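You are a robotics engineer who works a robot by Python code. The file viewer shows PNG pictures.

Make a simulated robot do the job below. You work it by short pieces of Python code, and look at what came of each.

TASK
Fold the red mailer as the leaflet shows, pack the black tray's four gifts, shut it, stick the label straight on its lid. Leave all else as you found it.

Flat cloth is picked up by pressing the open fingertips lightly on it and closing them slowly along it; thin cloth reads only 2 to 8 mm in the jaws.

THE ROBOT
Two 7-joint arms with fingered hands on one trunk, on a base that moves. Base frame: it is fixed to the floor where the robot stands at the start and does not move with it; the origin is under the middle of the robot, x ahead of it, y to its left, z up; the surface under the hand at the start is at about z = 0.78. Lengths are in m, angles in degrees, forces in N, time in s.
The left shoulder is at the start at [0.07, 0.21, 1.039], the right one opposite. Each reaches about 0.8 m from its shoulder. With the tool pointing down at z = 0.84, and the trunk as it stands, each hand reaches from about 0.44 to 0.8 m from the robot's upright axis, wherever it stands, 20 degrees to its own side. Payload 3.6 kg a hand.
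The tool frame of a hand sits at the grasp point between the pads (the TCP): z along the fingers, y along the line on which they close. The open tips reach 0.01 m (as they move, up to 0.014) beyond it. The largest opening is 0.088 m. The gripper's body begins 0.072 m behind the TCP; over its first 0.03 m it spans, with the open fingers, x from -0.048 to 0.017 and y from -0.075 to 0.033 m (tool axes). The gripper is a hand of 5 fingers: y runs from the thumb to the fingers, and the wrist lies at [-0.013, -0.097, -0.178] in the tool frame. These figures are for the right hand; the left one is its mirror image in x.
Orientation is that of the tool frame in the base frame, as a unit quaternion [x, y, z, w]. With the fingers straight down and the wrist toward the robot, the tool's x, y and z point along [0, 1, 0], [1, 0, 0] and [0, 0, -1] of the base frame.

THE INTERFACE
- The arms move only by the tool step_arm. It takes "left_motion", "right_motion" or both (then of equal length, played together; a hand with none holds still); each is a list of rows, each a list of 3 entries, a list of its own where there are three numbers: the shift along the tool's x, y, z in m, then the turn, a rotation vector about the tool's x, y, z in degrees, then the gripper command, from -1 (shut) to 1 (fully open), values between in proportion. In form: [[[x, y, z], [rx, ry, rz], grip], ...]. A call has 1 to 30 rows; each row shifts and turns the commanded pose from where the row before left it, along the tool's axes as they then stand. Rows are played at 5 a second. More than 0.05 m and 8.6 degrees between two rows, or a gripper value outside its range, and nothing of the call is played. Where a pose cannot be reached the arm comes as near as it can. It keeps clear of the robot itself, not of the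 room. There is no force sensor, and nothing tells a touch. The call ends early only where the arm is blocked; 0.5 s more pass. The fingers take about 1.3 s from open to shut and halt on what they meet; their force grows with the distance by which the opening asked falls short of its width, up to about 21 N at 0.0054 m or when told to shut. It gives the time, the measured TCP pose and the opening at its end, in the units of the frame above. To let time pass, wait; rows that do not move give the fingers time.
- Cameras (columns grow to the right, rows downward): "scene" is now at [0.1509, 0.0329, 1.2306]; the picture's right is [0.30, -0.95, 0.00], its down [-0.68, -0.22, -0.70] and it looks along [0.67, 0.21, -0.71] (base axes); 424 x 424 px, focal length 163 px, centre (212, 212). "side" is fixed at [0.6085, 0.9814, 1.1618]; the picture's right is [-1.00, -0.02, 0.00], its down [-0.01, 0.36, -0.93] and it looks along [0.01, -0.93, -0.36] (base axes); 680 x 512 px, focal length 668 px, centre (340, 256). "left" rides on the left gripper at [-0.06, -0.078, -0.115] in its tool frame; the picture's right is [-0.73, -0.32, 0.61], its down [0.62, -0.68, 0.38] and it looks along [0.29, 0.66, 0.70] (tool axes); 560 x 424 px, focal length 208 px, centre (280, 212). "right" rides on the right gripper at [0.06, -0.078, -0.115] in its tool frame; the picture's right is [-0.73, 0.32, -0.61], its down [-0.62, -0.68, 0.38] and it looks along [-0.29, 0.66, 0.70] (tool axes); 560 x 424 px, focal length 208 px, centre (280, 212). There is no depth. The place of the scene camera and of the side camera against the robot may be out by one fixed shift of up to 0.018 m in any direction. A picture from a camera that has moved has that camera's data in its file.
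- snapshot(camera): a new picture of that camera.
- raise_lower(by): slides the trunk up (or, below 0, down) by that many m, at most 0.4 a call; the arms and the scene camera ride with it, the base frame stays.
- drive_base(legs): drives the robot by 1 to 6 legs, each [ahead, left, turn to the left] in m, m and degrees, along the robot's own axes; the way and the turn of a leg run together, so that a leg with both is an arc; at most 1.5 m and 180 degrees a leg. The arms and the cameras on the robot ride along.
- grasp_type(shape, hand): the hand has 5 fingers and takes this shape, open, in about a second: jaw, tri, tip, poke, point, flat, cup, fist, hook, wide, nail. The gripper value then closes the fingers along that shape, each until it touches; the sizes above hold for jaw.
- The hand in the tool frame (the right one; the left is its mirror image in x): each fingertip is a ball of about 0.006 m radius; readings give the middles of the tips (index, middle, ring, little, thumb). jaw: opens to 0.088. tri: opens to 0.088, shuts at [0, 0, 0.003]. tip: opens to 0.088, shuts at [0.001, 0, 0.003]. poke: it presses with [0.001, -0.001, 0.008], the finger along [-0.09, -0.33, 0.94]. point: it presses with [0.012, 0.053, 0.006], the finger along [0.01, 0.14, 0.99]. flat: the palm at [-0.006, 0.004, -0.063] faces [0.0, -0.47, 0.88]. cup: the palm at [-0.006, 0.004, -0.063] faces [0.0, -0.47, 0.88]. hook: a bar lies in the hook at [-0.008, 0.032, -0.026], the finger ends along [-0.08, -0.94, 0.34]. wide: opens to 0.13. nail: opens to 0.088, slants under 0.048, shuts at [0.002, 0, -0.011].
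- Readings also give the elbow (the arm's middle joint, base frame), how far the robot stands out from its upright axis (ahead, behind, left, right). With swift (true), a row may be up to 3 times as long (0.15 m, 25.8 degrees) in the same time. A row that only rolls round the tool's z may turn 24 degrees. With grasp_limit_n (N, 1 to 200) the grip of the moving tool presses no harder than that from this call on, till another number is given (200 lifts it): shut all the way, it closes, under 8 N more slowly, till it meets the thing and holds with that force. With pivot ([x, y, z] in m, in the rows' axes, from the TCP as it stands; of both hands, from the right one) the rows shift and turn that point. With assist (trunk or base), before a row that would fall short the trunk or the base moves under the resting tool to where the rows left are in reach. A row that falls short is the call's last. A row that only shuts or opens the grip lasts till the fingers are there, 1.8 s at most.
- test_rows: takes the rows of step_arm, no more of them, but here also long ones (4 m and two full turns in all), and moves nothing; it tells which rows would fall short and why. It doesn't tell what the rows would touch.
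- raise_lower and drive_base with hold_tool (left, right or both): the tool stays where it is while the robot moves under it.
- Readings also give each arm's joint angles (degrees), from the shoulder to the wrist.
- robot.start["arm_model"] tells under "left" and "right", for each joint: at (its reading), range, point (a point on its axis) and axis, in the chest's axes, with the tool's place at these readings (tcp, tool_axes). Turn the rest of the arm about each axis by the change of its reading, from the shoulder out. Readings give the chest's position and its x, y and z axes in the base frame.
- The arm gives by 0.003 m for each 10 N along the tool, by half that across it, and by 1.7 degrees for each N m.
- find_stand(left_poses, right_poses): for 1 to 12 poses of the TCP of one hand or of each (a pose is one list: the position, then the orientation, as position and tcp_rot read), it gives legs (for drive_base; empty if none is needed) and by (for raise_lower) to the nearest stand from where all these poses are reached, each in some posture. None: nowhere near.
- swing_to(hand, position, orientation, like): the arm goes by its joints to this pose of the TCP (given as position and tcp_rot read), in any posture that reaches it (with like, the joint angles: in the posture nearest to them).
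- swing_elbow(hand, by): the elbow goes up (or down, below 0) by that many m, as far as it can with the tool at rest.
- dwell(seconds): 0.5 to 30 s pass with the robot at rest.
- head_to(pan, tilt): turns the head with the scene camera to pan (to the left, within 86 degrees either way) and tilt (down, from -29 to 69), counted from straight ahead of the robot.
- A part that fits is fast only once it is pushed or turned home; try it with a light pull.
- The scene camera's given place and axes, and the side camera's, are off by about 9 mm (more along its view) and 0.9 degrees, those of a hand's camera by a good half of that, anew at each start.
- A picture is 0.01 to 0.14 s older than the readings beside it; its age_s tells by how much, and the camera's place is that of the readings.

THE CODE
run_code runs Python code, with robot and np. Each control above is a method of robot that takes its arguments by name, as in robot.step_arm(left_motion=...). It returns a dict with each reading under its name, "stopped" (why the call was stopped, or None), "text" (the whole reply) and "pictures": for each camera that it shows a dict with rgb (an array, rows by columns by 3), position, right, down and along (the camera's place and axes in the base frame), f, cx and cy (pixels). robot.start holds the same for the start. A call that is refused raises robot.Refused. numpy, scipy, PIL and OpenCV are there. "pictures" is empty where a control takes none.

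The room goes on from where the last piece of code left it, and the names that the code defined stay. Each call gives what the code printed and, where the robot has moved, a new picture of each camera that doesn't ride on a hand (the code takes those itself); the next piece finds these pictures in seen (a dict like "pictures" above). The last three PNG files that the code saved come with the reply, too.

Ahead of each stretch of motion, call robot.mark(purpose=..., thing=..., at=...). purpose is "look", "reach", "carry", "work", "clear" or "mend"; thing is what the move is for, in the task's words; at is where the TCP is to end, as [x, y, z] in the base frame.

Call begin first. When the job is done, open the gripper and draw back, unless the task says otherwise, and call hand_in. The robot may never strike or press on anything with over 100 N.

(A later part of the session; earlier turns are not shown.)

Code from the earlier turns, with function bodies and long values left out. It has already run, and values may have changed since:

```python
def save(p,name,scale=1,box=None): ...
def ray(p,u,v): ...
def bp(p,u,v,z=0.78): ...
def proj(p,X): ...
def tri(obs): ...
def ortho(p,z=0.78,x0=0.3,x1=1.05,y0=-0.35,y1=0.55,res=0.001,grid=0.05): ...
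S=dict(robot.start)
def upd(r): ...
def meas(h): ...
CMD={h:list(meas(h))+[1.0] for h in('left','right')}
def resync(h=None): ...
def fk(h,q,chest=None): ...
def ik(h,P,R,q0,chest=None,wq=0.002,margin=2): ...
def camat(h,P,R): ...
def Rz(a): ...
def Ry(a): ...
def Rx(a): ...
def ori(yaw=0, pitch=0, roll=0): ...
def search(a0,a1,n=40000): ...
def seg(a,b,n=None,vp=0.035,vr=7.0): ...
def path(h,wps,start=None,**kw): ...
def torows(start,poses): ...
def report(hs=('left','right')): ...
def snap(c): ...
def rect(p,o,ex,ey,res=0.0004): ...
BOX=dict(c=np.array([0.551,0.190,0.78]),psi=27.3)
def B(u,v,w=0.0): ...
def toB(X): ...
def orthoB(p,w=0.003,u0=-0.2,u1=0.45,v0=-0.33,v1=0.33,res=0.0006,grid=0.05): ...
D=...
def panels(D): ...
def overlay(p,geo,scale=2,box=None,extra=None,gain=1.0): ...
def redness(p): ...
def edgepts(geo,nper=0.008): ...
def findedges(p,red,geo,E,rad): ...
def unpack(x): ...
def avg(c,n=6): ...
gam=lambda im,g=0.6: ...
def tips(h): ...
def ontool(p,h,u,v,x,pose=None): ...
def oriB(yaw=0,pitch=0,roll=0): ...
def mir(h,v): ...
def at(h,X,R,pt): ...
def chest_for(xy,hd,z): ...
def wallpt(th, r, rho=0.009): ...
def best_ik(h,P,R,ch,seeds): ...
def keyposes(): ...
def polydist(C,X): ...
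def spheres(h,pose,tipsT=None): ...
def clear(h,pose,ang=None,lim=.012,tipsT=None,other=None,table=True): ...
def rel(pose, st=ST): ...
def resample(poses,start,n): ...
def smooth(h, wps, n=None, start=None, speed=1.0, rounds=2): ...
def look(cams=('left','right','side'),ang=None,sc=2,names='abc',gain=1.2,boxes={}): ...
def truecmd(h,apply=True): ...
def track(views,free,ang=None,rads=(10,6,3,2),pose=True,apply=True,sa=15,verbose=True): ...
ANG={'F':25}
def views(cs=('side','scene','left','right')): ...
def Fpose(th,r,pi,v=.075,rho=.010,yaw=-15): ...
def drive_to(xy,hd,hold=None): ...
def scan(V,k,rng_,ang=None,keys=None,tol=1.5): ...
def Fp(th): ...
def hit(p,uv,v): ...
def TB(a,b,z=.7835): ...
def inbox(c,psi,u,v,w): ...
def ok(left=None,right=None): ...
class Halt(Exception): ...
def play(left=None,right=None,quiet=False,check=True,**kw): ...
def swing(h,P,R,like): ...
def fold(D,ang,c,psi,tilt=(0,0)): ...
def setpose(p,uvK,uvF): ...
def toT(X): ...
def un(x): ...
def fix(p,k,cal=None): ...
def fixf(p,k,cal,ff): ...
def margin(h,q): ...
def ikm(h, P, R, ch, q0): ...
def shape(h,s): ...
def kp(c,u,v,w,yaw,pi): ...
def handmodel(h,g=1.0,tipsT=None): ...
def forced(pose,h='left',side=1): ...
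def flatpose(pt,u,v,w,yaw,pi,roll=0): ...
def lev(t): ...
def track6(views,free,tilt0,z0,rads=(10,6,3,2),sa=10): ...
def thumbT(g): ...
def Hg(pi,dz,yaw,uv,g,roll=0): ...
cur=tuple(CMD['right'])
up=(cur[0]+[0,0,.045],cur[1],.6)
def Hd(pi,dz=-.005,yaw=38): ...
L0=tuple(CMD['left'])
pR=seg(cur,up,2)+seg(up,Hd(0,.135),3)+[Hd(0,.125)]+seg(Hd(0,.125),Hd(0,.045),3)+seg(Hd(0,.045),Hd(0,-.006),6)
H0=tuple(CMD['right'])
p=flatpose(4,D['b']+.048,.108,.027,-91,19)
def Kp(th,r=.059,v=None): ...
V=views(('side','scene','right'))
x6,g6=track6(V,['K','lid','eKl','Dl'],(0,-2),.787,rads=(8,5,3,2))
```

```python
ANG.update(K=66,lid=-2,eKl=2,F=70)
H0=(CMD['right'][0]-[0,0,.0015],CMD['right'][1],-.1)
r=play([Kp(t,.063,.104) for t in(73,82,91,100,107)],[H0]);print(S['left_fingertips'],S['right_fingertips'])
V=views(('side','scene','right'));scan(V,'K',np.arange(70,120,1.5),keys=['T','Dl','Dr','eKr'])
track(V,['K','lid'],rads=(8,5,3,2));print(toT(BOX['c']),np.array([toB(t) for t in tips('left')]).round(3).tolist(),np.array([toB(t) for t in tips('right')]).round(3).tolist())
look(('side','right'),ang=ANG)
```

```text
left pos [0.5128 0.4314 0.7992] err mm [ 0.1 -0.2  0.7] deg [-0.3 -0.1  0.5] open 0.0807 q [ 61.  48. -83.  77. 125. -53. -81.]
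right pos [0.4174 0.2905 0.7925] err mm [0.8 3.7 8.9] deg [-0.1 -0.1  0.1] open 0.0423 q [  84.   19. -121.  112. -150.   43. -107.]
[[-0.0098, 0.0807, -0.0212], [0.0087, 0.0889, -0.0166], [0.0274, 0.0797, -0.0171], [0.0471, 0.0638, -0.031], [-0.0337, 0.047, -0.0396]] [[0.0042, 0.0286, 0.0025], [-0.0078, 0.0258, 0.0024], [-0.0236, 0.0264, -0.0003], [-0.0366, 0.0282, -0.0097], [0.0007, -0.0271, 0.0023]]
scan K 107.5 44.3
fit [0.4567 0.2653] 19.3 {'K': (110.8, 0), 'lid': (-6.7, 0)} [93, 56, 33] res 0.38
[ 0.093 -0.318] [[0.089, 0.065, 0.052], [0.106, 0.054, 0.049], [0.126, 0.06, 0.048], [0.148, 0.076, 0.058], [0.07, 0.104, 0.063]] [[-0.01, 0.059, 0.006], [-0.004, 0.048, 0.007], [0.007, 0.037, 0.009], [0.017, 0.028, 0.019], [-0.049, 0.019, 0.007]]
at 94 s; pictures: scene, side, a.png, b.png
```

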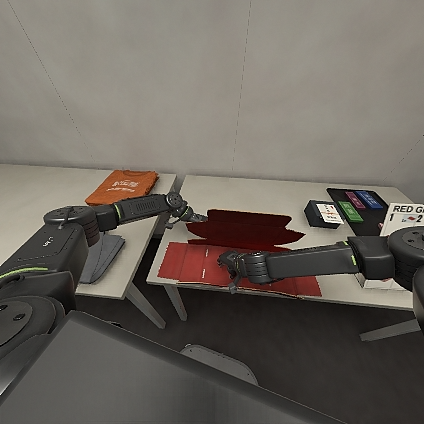

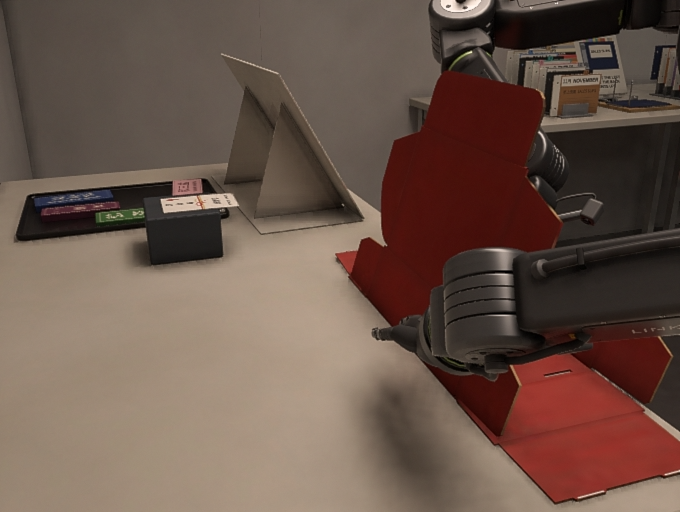

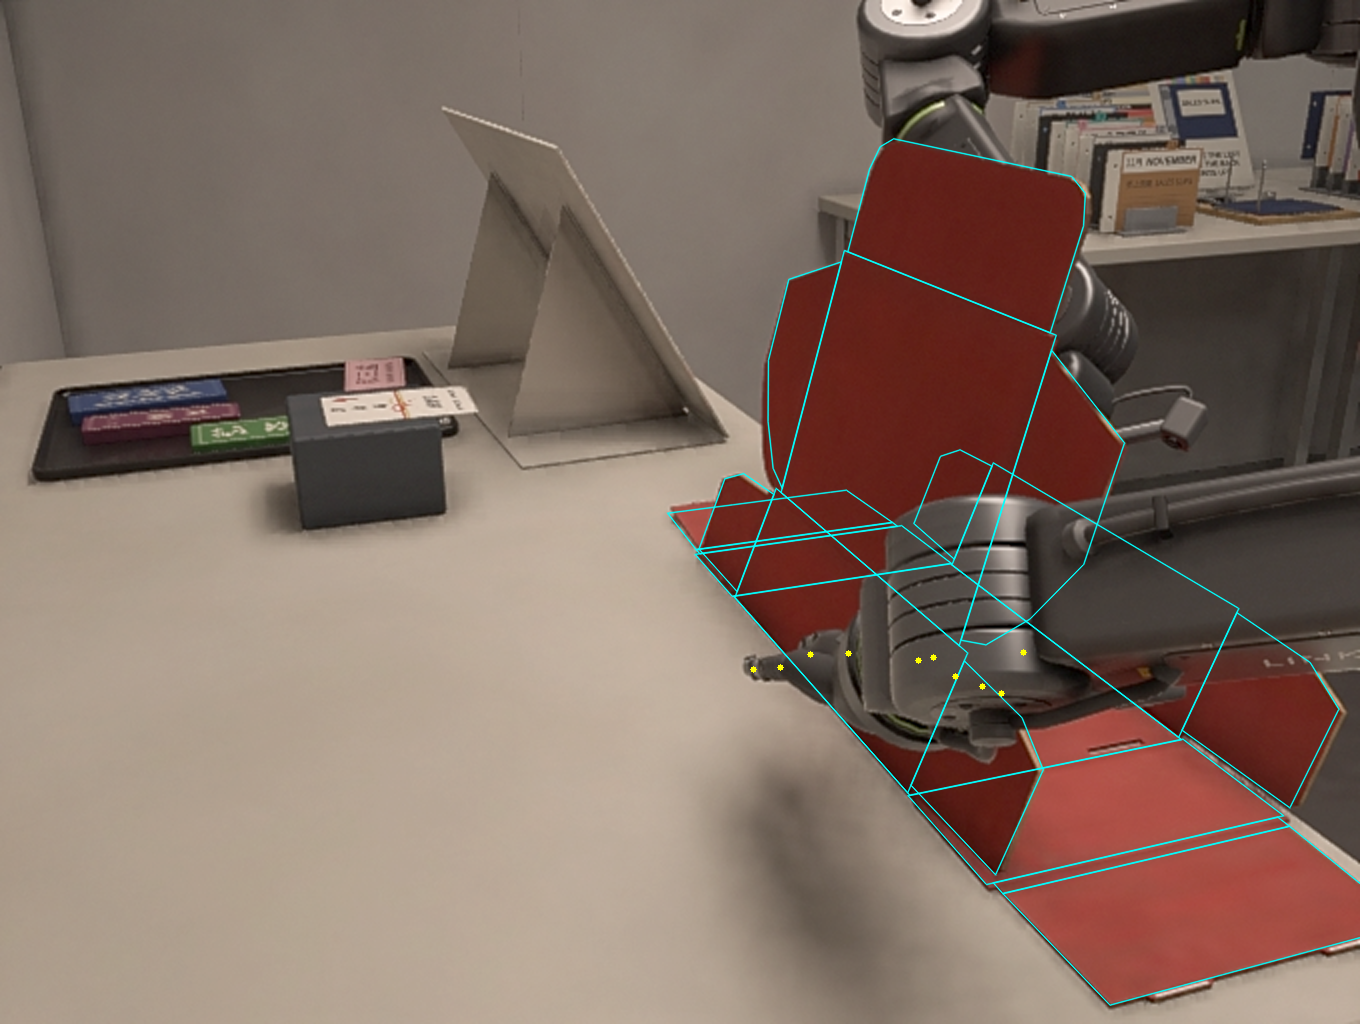

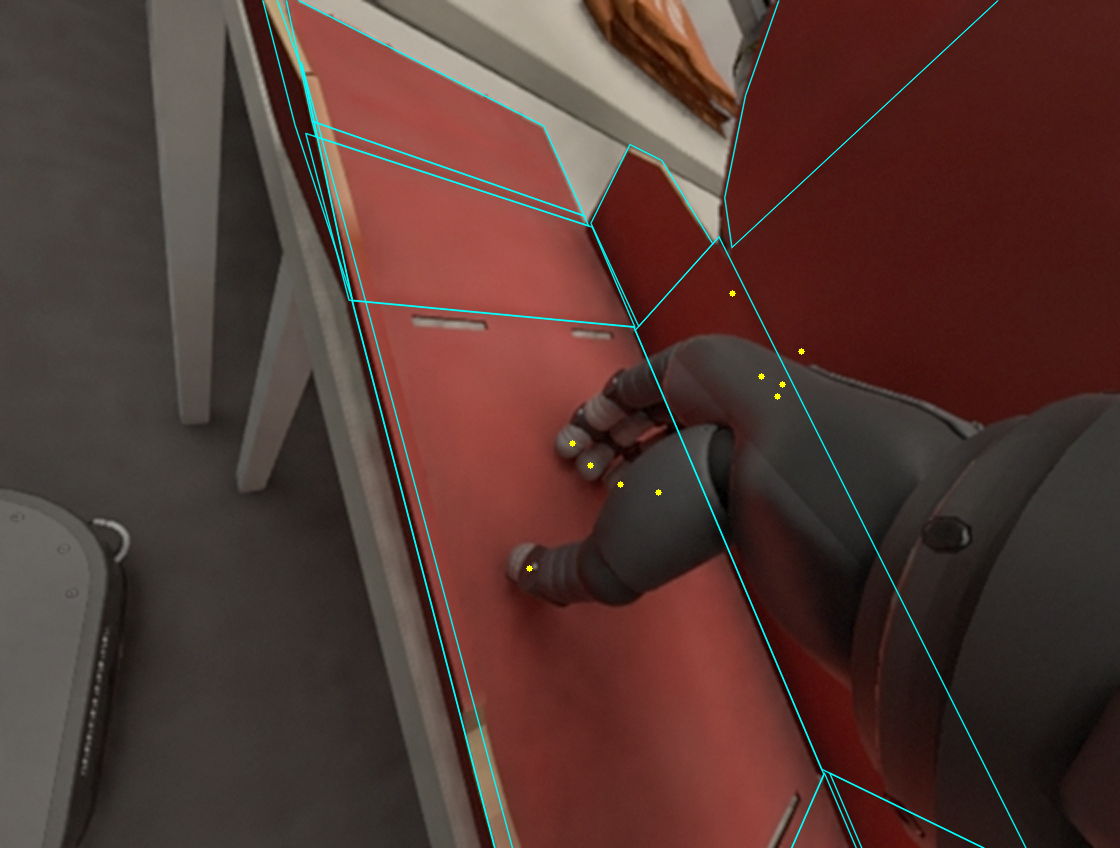

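```python
ANG.update(K=107,lid=-2,F=69)
thW=CMD['right'][0]+CMD['right'][1]@thumbT(-.1);print(toB(thW))
def Ht(pi,yaw,du=0,dz=0,roll=0):
    R=oriB(yaw,pi,roll);return (thW+Rz(BOX['psi'])@[du,0,dz]-R@thumbT(-.1),R,-.1)
for pi,yaw,du in((0,41.5,0),(25,41.5,0),(32,41.5,0),(32,34,0),(38,45,0),(27,40,-.015)):
    print(pi,yaw,du,[clear('right',Ht(pi,yaw,du,.006),{'F':69,'K':k},.003,table=False)[1:] for k in(107,128,138)],ok(right=path('right',[Ht(pi,yaw,du)]) if pi else [tuple(CMD['right'])]))
```

```text
[-0.05044899  0.01612455 -0.002     ]
0 41.5 0 [[], ['lid~wrist -22', 'T~wrist -23'], ['K~l -2', 'lid~ring -33', 'T~wrist -32']] OK
25 41.5 0 [['F~ring 2'], ['F~ring 2'], ['F~ring 2', 'lid~palm -12', 'T~wrist 0']] OK
32 41.5 0 [['F~ring -10'], ['F~ring -10'], ['F~ring -10', 'lid~palm -9']] OK
32 34 0 [['F~ring -9'], ['F~ring -9'], ['F~ring -9', 'lid~palm -7']] right hand would fall short: row 3, 4, 5 (row 3: joint 5, 7 at its end (1 is at the shoulder); short by 0.002 m and 5.0 degrees; another posture of the arm reaches the last pose; with assist the robot looks for a place from which 
38 45 0 [['F~ring -19'], ['F~ring -19'], ['F~ring -19', 'lid~palm -6']] OK
27 40 -0.015 [['F~ring -2'], ['F~ring -2'], ['F~ring -2', 'lid~palm -3']] OK
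at 94 s; pictures: scene, side
```

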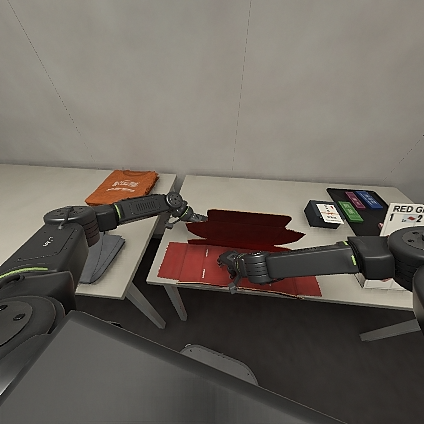

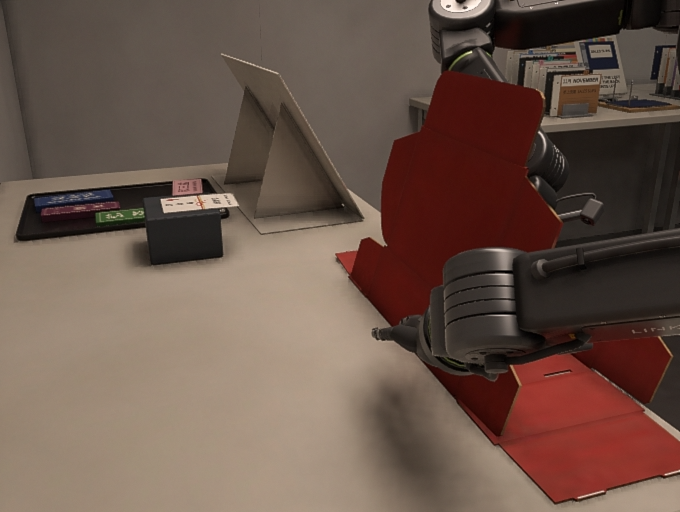

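```python
print(S.keys())
report()
look(('side','scene','left'))
```

```text
dict_keys(['stopped', 'text', 't', 'left_position', 'left_tcp_rot', 'left_opening', 'left_shape', 'left_fingertips', 'left_joint angles', 'left_elbow', 'right_position', 'right_tcp_rot', 'right_opening', 'right_shape', 'right_fingertips', 'right_joint angles', 'right_elbow', 'trunk travel left (down, up)', 'robot x, y, heading', 'stands out', 'chest position', 'chest axes', 'head pan, tilt', 'pictures', 'arm_model', "right joints allow a turn about the tool's z of", "left joints allow a turn about the tool's z of", 'left hand out of reach, approached as far as the arm can'])
left pos [0.5128 0.4314 0.7992] err mm [ 0.1 -0.2  0.7] deg [-0.3 -0.1  0.5] open 0.0807 q [ 61.  48. -83.  77. 125. -53. -81.]
right pos [0.4174 0.2905 0.7925] err mm [0.8 3.7 8.9] deg [-0.1 -0.1  0.1] open 0.0423 q [  84.   19. -121.  112. -150.   43. -107.]
at 94 s; pictures: a.png, b.png, c.png
```

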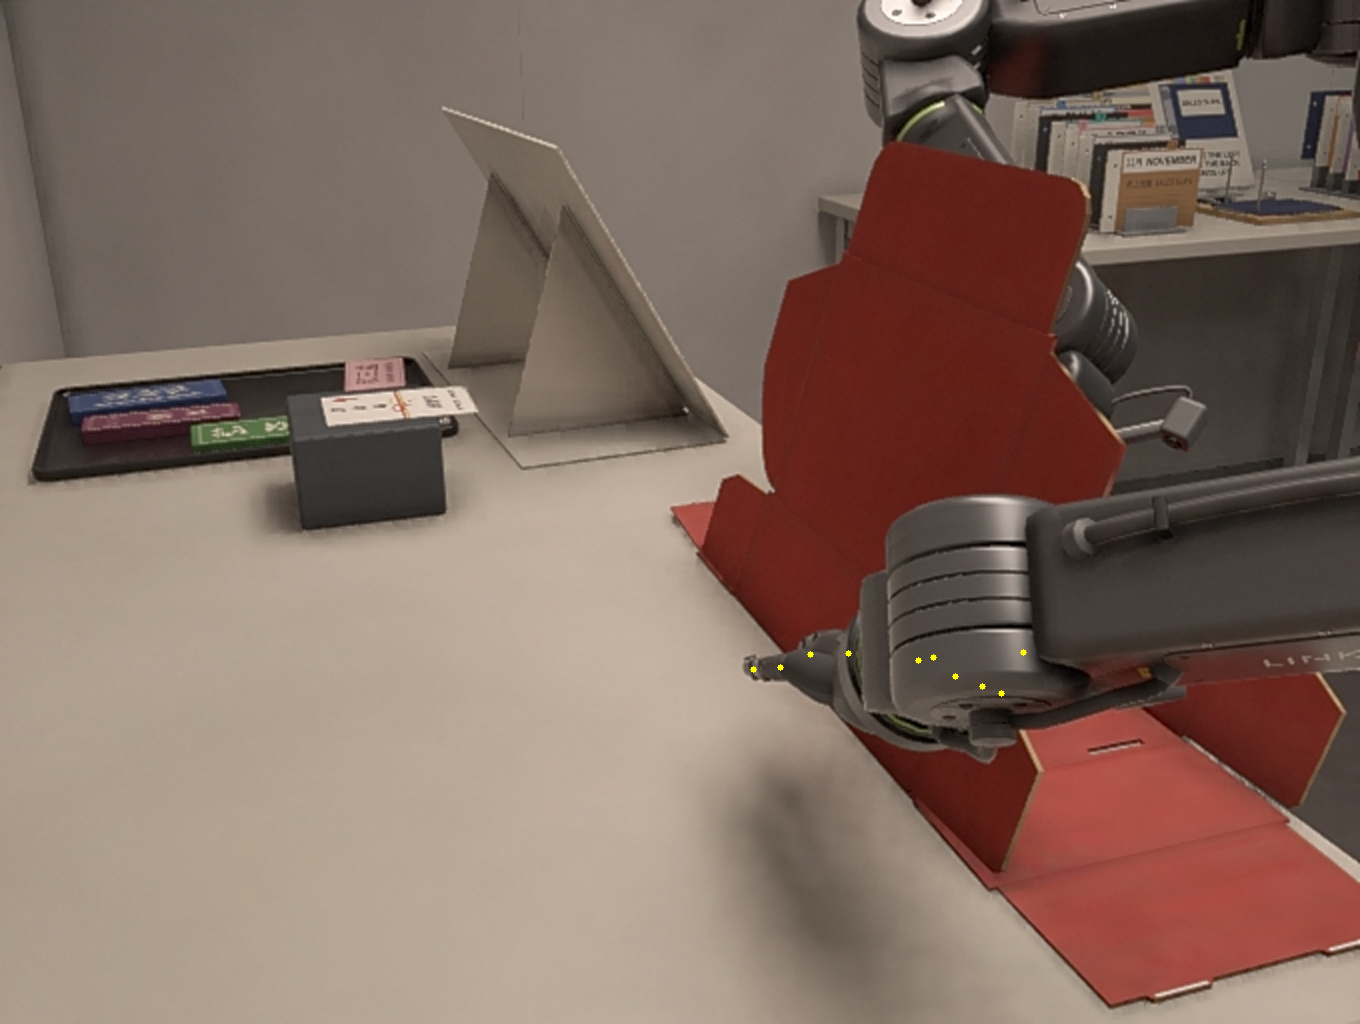

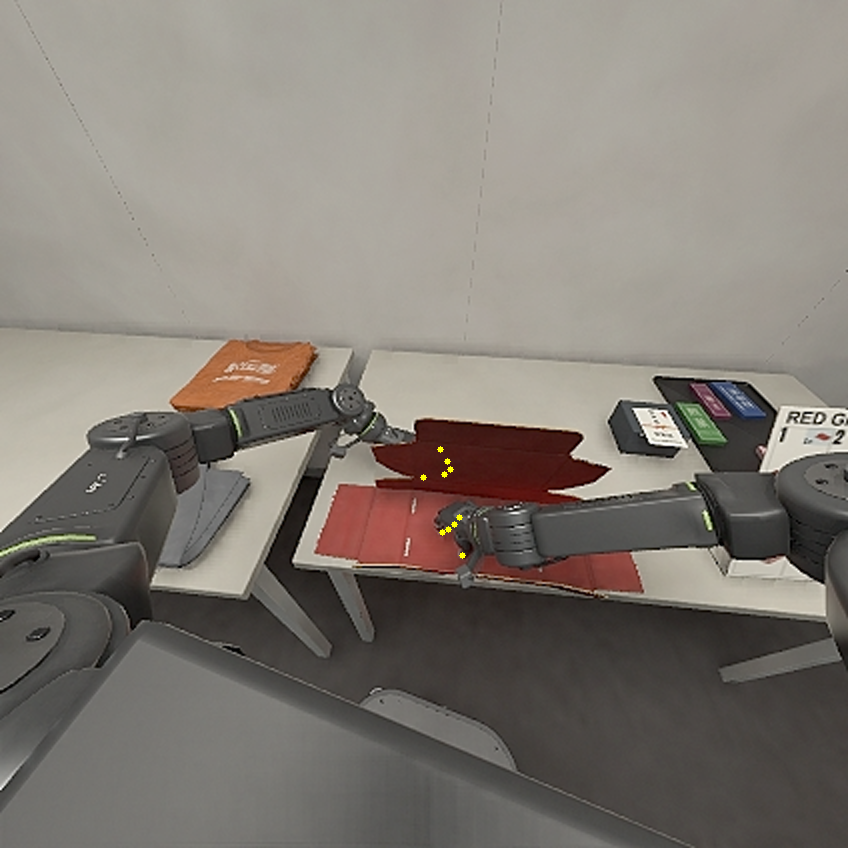

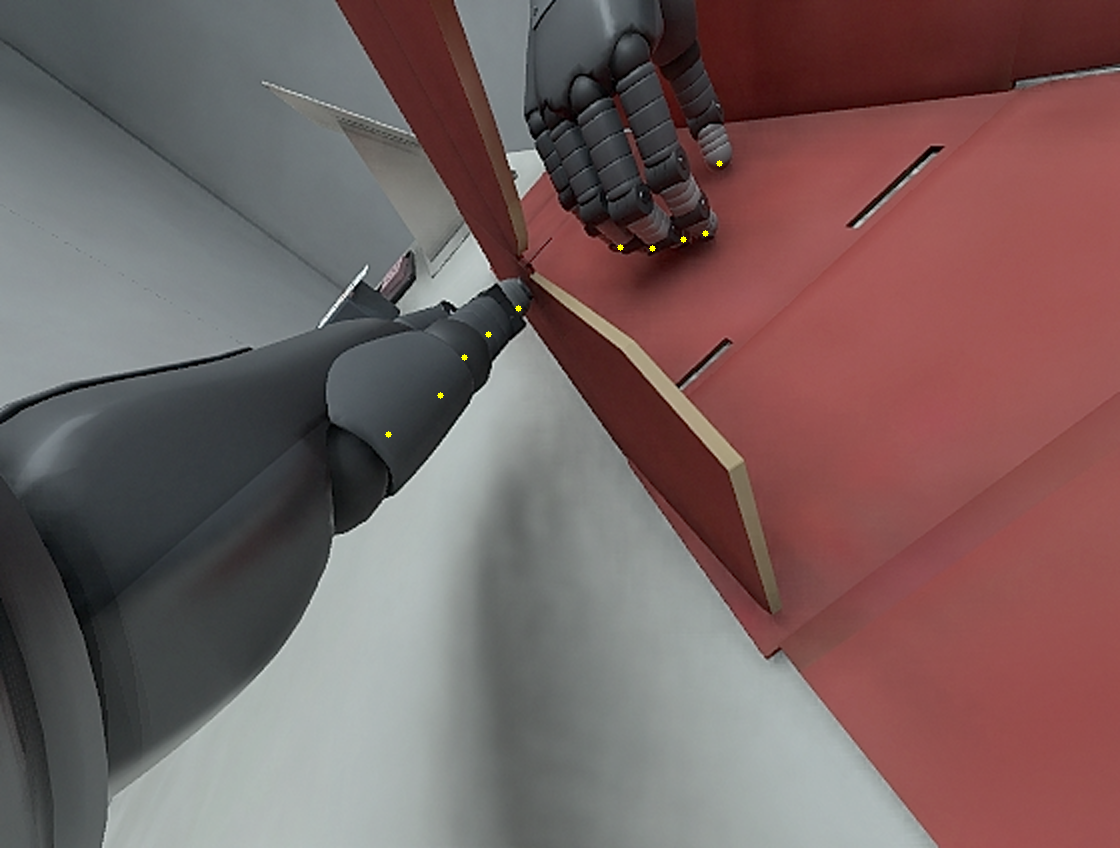

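```python
print(thW,toB(thW))
for K_,pi,du in [(114,8,0),(121,16,0),(127,23,0),(132,27,0),(135,27,0)]:
    a=dict(ANG,K=K_)
    Hh=Ht(pi,41.5,du);L=Kp(K_,.063,.104)
    print(K_,pi,'R',clear('right',Hh,a,lim=.008,other=L,table=False),'L',clear('left',L,a,lim=.006))
    q,e1,e2=ik('right',Hh[0],Hh[1],np.array(S['right_joint angles']));print('  ',q.round(),round(e1,2))
    q,e1,e2=ik('left',L[0],L[1],np.array(S['left_joint angles']));print('  ',q.round(),round(e1,2))
print([toB(t).round(4) for t in tips('right')])
V=views();track(V,['F','K','lid','eKl','eFl'],apply=False)
```

```text
[0.40374436 0.26384894 0.7815    ] [-0.05044899  0.01612455 -0.002     ]
114 8 R ['base~tht -7'] L ['K~tht 1']
   [  68.   29. -108.  114. -162.   45. -116.] 0.0
   [ 62.  49. -84.  79. 123. -52. -79.] 0.0
121 16 R ['base~tht -7'] L ['K~tht 1']
   [  26.   30.  -65.  116. -162.   48. -157.] 0.0
   [ 62.  50. -85.  81. 122. -51. -77.] 0.0
127 23 R ['base~tht -7', 'F~ring 0'] L ['K~tht 1']
   [  13.   27.  -53.  117. -162.   42. -169.] 0.0
   [ 62.  51. -86.  83. 120. -50. -76.] 0.0
132 27 R ['base~tht -7', 'F~ring -7', 'lid~palm 8'] L ['K~tht 1']
   [  12.   29.  -53.  117. -162.   36. -170.] 0.21
   [ 62.  51. -86.  85. 119. -49. -75.] 0.0
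135 27 R ['base~tht -7', 'F~ring -7', 'lid~palm 0'] L ['K~tht 1']
   [  12.   29.  -53.  117. -162.   36. -170.] 0.21
   [ 62.  51. -87.  85. 118. -49. -74.] 0.0
[array([-0.0102,  0.0589,  0.0064]), array([-0.0043,  0.0481,  0.0066]), array([0.0067, 0.0367, 0.0093]), array([0.0166, 0.0282, 0.0187]), array([-0.0495,  0.0193,  0.0067])]
fit [0.4567 0.2653] 19.4 {'F': (83.0, 10), 'K': (110.5, 0), 'lid': (-6.4, 0), 'eKl': (2.3, 13), 'eFl': (-3.8, 6)} [90, 70, 23, 33] res 0.37
at 94 s; pictures: none, as the robot has not moved
```

```python
A0=dict(ANG)
sc=scan(V,'F',np.arange(55,100,1.),keys=['F','eFl','eFr']);print(np.round(sc))
sc=scan(V,'K',np.arange(95,120,1.),keys=['K','eKl','eKr']);print(np.round(sc))
sc=scan(V,'lid',np.arange(-15,10,1.),keys=['lid','T','Dl','Dr']);print(np.round(sc))
look(('side','right','left'),ANG)
```

```text
scan F 68.0 27.4
[ 2.  2.  2.  2.  3.  3.  4.  4.  5.  7. 11. 16. 23. 27. 27.  3.  3.  4.
  4.  5.  7.  7.  7.  8.  9. 12. 15. 16. 17. 17. 16. 15. 14. 12. 11. 11.
  9.  8.  7.  7.  7.  6.  6.  6.  6.]
scan K 111.0 18.4
[ 2.  2.  2.  2.  1.  1.  1.  2.  2.  2.  4.  5.  5.  8. 12. 17. 18. 15.
 12. 10. 11.  9.  8.  7.  6.]
scan lid -7.0 63.1
[12. 16. 19. 19. 19. 21. 29. 48. 63. 39. 26. 23. 21. 19. 14.  9.  4.  2.
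  1.  0.  0.  0.  0.  0.  0.]
at 94 s; pictures: a.png, b.png, c.png
```

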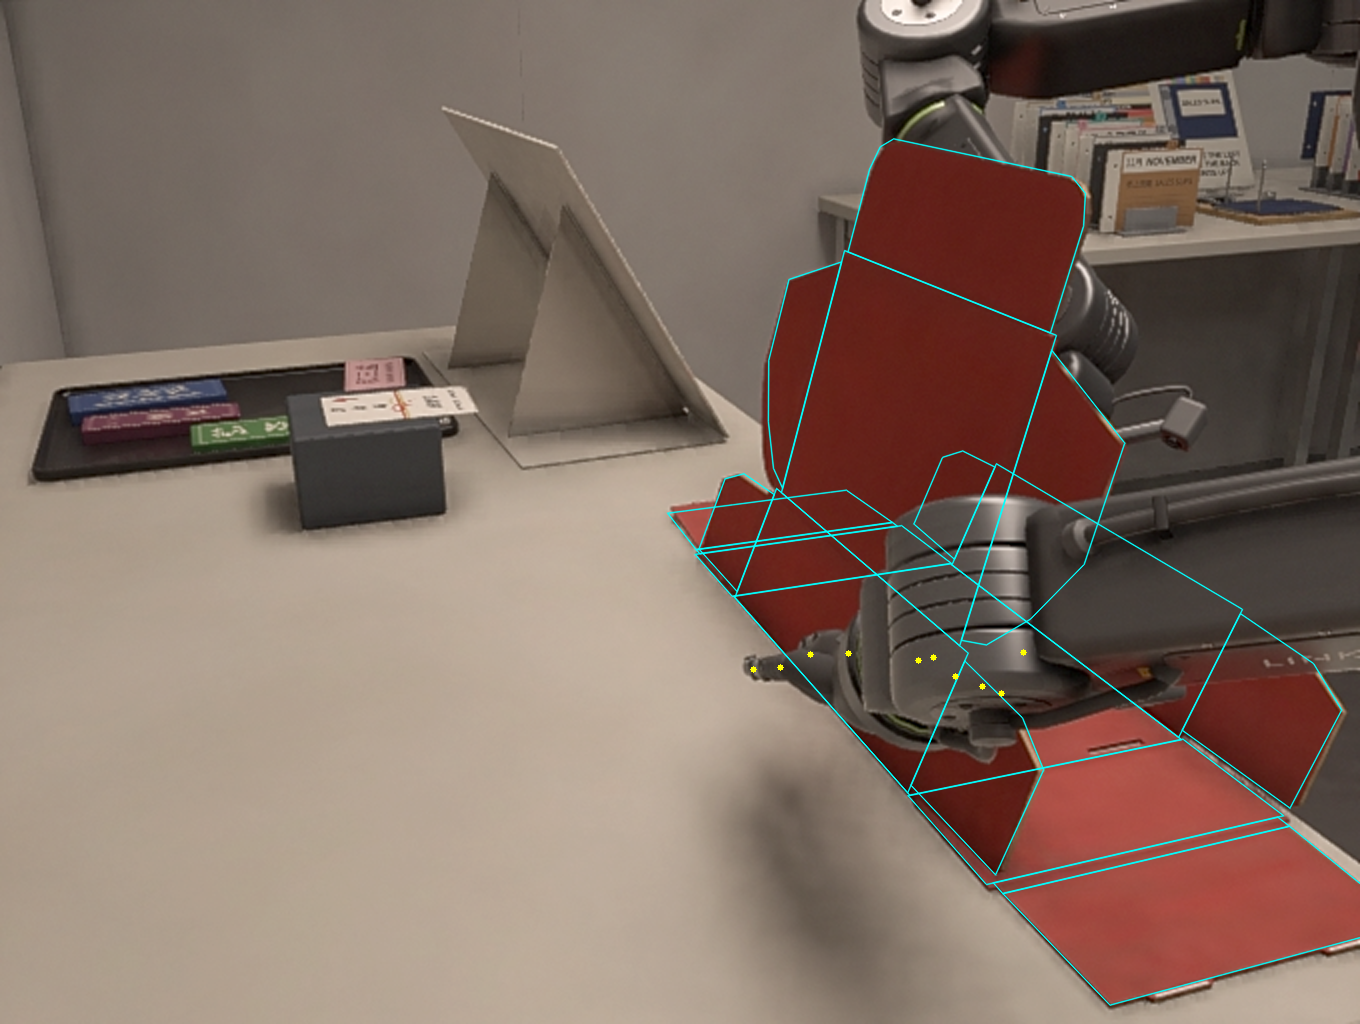

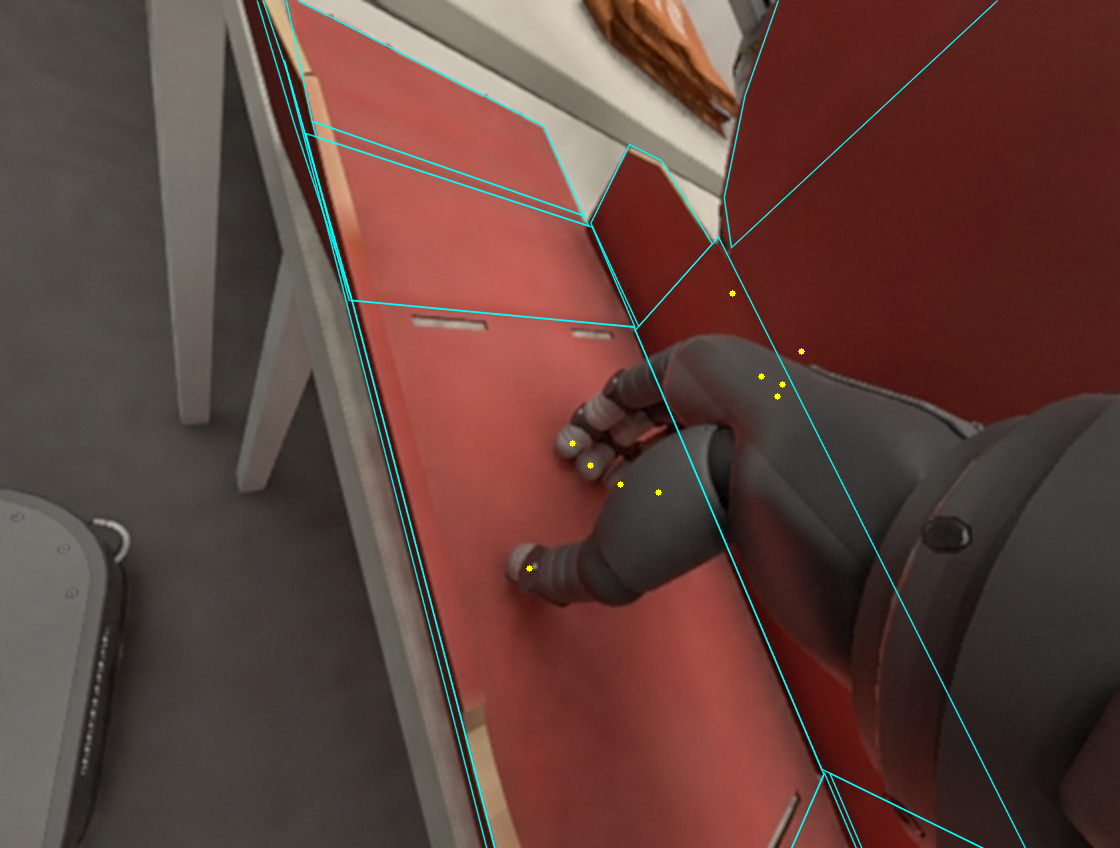

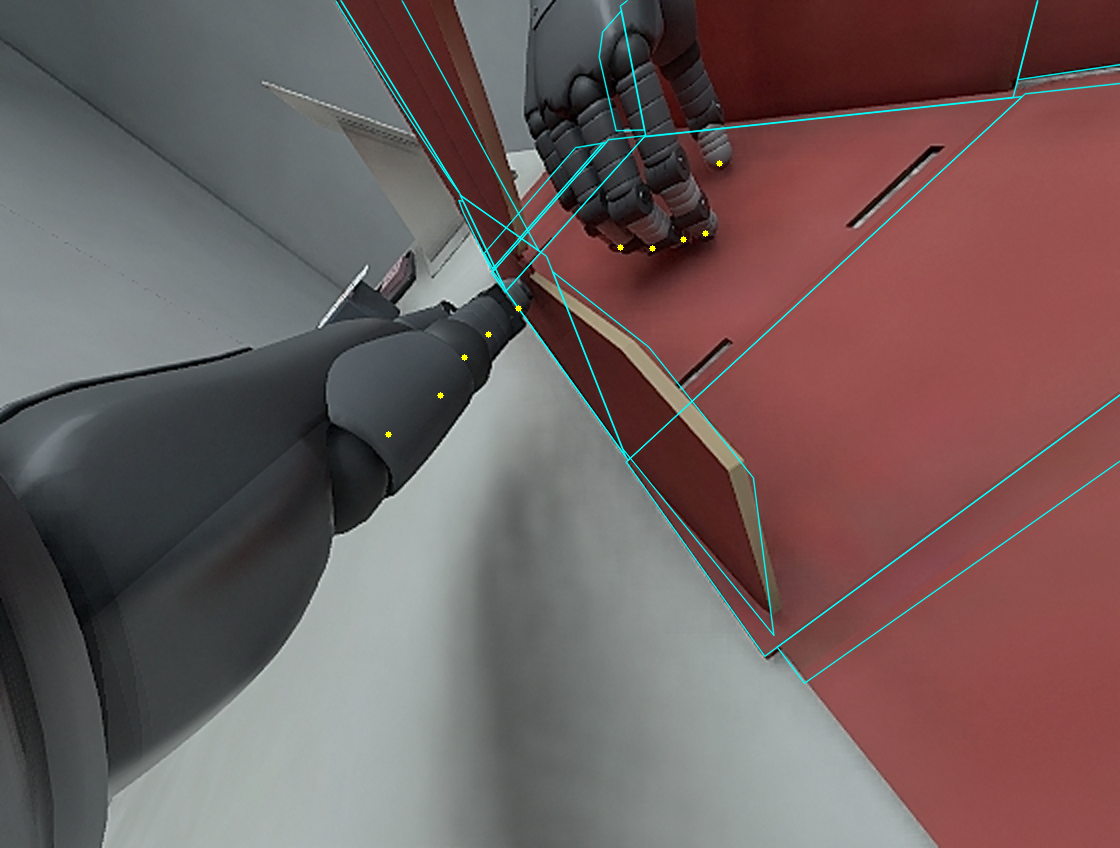

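```python
ANG.update(K=108,lid=-3,F=68)
Ks=[110,113,116,119,122,125,128,131];Ps=[4,8,12,16,19,22,24,25]
L=[Kp(k,.063,.104) for k in Ks];Rr=[Ht(p,41.5) for p in Ps]
print(ok(L,Rr))
robot.mark(purpose='work',thing='back wall of the red mailer',at=L[-1][0].tolist())
play(L,Rr)
ANG['K']=131
V=views()
scan(V,'K',np.arange(115,145,1.),keys=['K','eKl','eKr']);scan(V,'lid',np.arange(-15,10,1.),keys=['lid','T','Dl','Dr'])
track(V,['K','lid','eKl'])
look(('side','right','left'),ANG)
```

```text
OK
left pos [0.4883 0.425  0.793 ] err mm [-1.1 -2.1  1.3] deg [-0.2  0.1  0. ] open 0.0807 q [ 62.  51. -86.  84. 120. -49. -75.]
right pos [0.4125 0.2831 0.8009] err mm [-2.4 -0.8  6.4] deg [-0.5  0.5  0.1] open 0.0383 q [  14.   30.  -55.  119. -163.   40. -166.]
scan K 126.0 28.3
scan lid -3.0 55.3
fit [0.4501 0.2627] 21.1 {'K': (125.0, 0), 'lid': (-0.2, 0), 'eKl': (-0.1, 24)} [95, 107, 29, 24] res 0.3
at 96 s; pictures: scene, side, a.png, b.png, c.png
```

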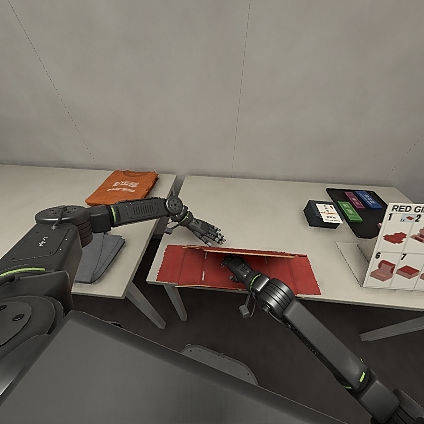

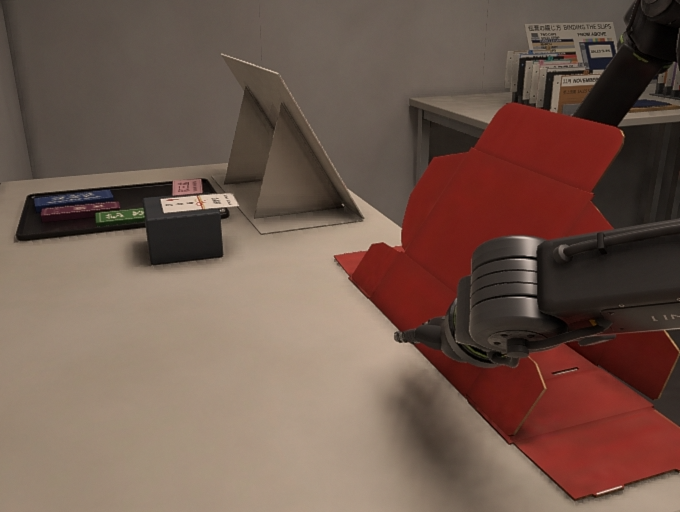

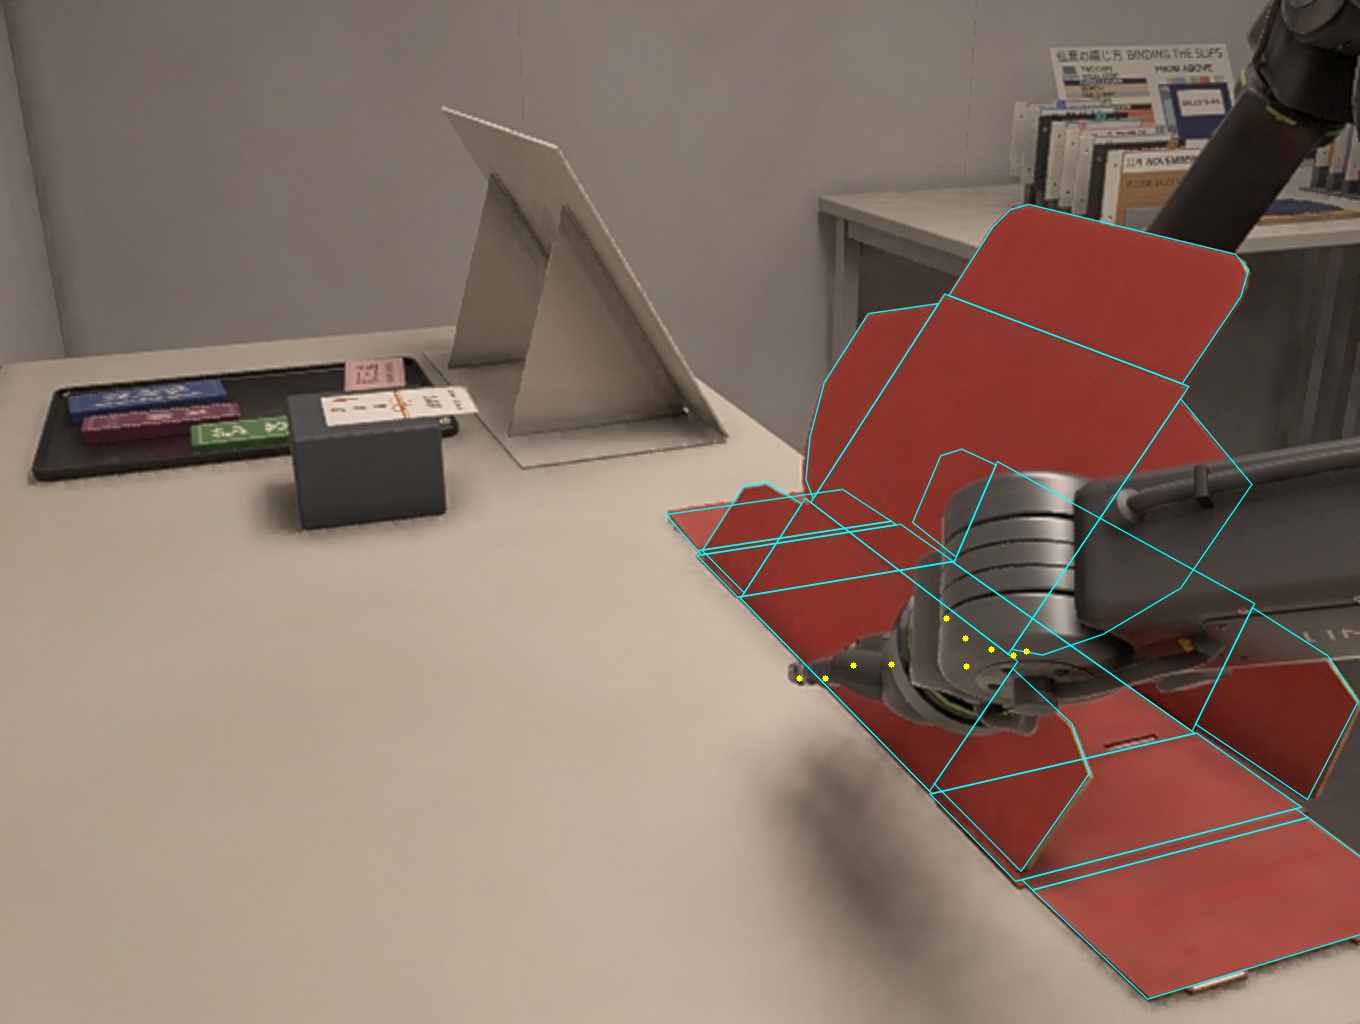

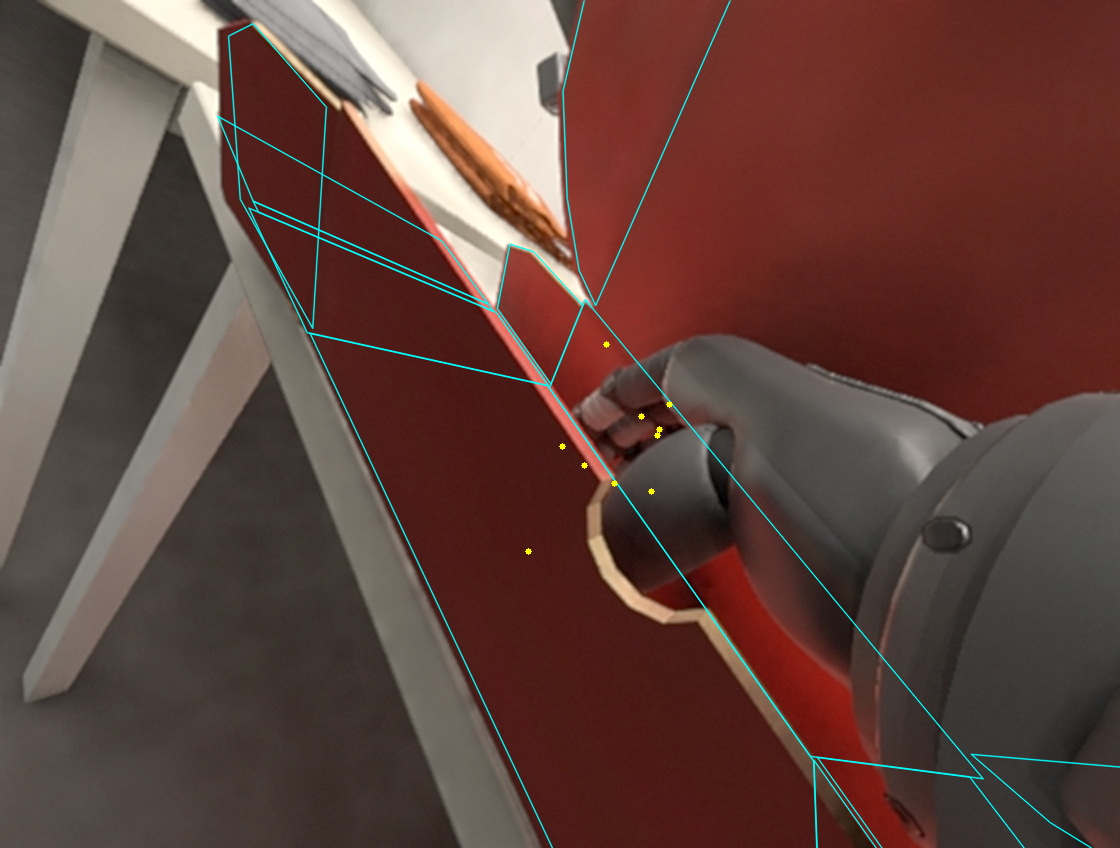

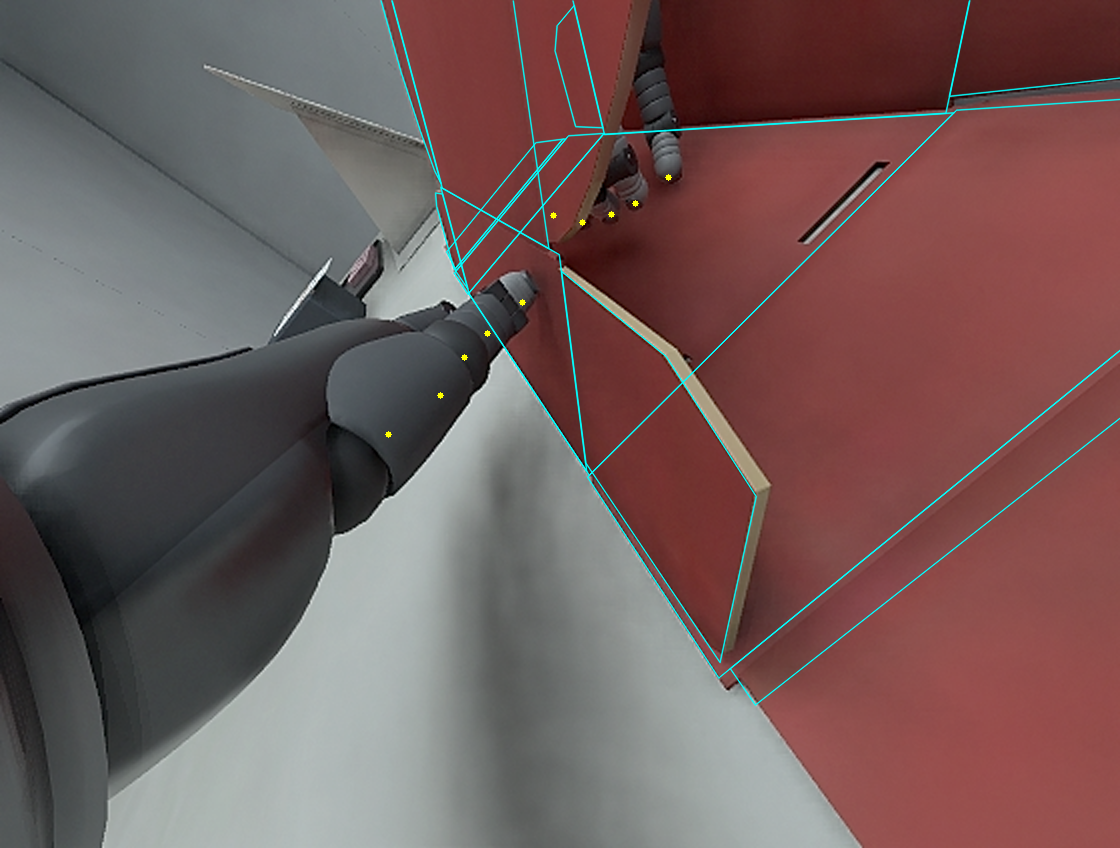

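```python
ANG.update(K=125,lid=0)
print(toB(tips('left')[4]),toB(tips('right')[4]))
Hn=tuple(CMD['right']);Hm=(*meas('right'),-.1)
for K_ in (125,129,132,135,138):
    a=dict(ANG,K=K_)
    L=Kp(K_+2,.063,.104)
    print(K_,'R',clear('right',Hm,a,lim=.02,other=L,table=False),'L',clear('left',L,a,lim=.006), (L[0]-CMD['left'][0]).round(4))
q=np.array(S['right_joint angles']);print(fk('right',q)[2].round(3),[toB(x).round(3) for x in fk('right',q)[2]])
```

```text
[0.05230866 0.10254988 0.05551354] [-0.04318317  0.02144941  0.00684114]
125 R ['base~tht -2', 'F~ring 6', 'lid~palm 12'] L ['K~tht -1'] [-0.0081 -0.0007  0.0018]
129 R ['base~tht -2', 'F~ring 6', 'K~l 16', 'lid~palm 3'] L ['K~tht -1'] [-0.0118 -0.0017  0.    ]
132 R ['base~tht -2', 'F~ring 6', 'K~l 12', 'lid~palm -4'] L ['K~tht -1'] [-0.0145 -0.0023 -0.0016]
135 R ['base~tht -2', 'F~ring 6', 'K~l 9', 'lid~palm -11', 'T~wrist 9'] L ['K~tht -1'] [-0.0171 -0.003  -0.0032]
138 R ['base~tht -2', 'F~ring 6', 'K~l 5', 'lid~palm -12', 'T~wrist -4', 'Dr~wrist 15'] L ['K~tht -1'] [-0.0195 -0.0036 -0.0051]
[[ 0.116  0.047  1.159]
 [ 0.126 -0.02   1.159]
 [ 0.153 -0.062  1.081]
 [ 0.231 -0.136  0.893]
 [ 0.277 -0.05   0.886]
 [ 0.344  0.133  0.923]
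 [ 0.367  0.175  0.897]] [array([-0.389, -0.081,  0.376]), array([-0.404, -0.147,  0.376]), array([-0.394, -0.196,  0.298]), array([-0.348, -0.293,  0.11 ]), array([-0.274, -0.229,  0.102]), array([-0.146, -0.083,  0.14 ]), array([-0.109, -0.052,  0.114])]
at 96 s; pictures: none, as the robot has not moved
```

```python
psi_old=19.30342938376099
def Hp(pi):  # pitch the holder further about its thumb, world axes kept
    R=Rz(psi_old)@ori(41.5,pi);return (thW-R@thumbT(-.1)+[0,0,-.001],R,-.1)
L=[Kp(k,.063,.104) for k in (129,132,135,136)];Rr=[Hp(p) for p in (26,26.5,27,27)]
print(ok(L,Rr))
play(L,Rr)
ANG['K']=133
V=views()
scan(V,'K',np.arange(115,145,1.),keys=['K','eKl','eKr']);scan(V,'lid',np.arange(-15,10,1.),keys=['lid','T','Dl','Dr'])
track(V,['K','lid','eKl','F'])
look(('side','left'),ANG)
```

```text
OK
left pos [0.4719 0.4231 0.7897] err mm [-1.2 -1.3  0.7] deg [-0.3  0.2 -0. ] open 0.0807 q [ 62.  54. -87.  90. 117. -46. -71.]
right pos [0.4115 0.2842 0.8043] err mm [-3.2  0.7 10. ] deg [-0.5  0.5 -0.1] open 0.04 q [  12.   29.  -54.  119. -164.   38. -167.]
scan K 134.0 24.4
scan lid -1.0 58.8
fit [0.4503 0.2631] 21.3 {'K': (134.5, 0), 'lid': (-1.1, 0), 'eKl': (-0.2, 15), 'F': (70.9, 13)} [92, 89, 25, 36] res 0.21
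at 98 s; pictures: scene, side, a.png, b.png
```

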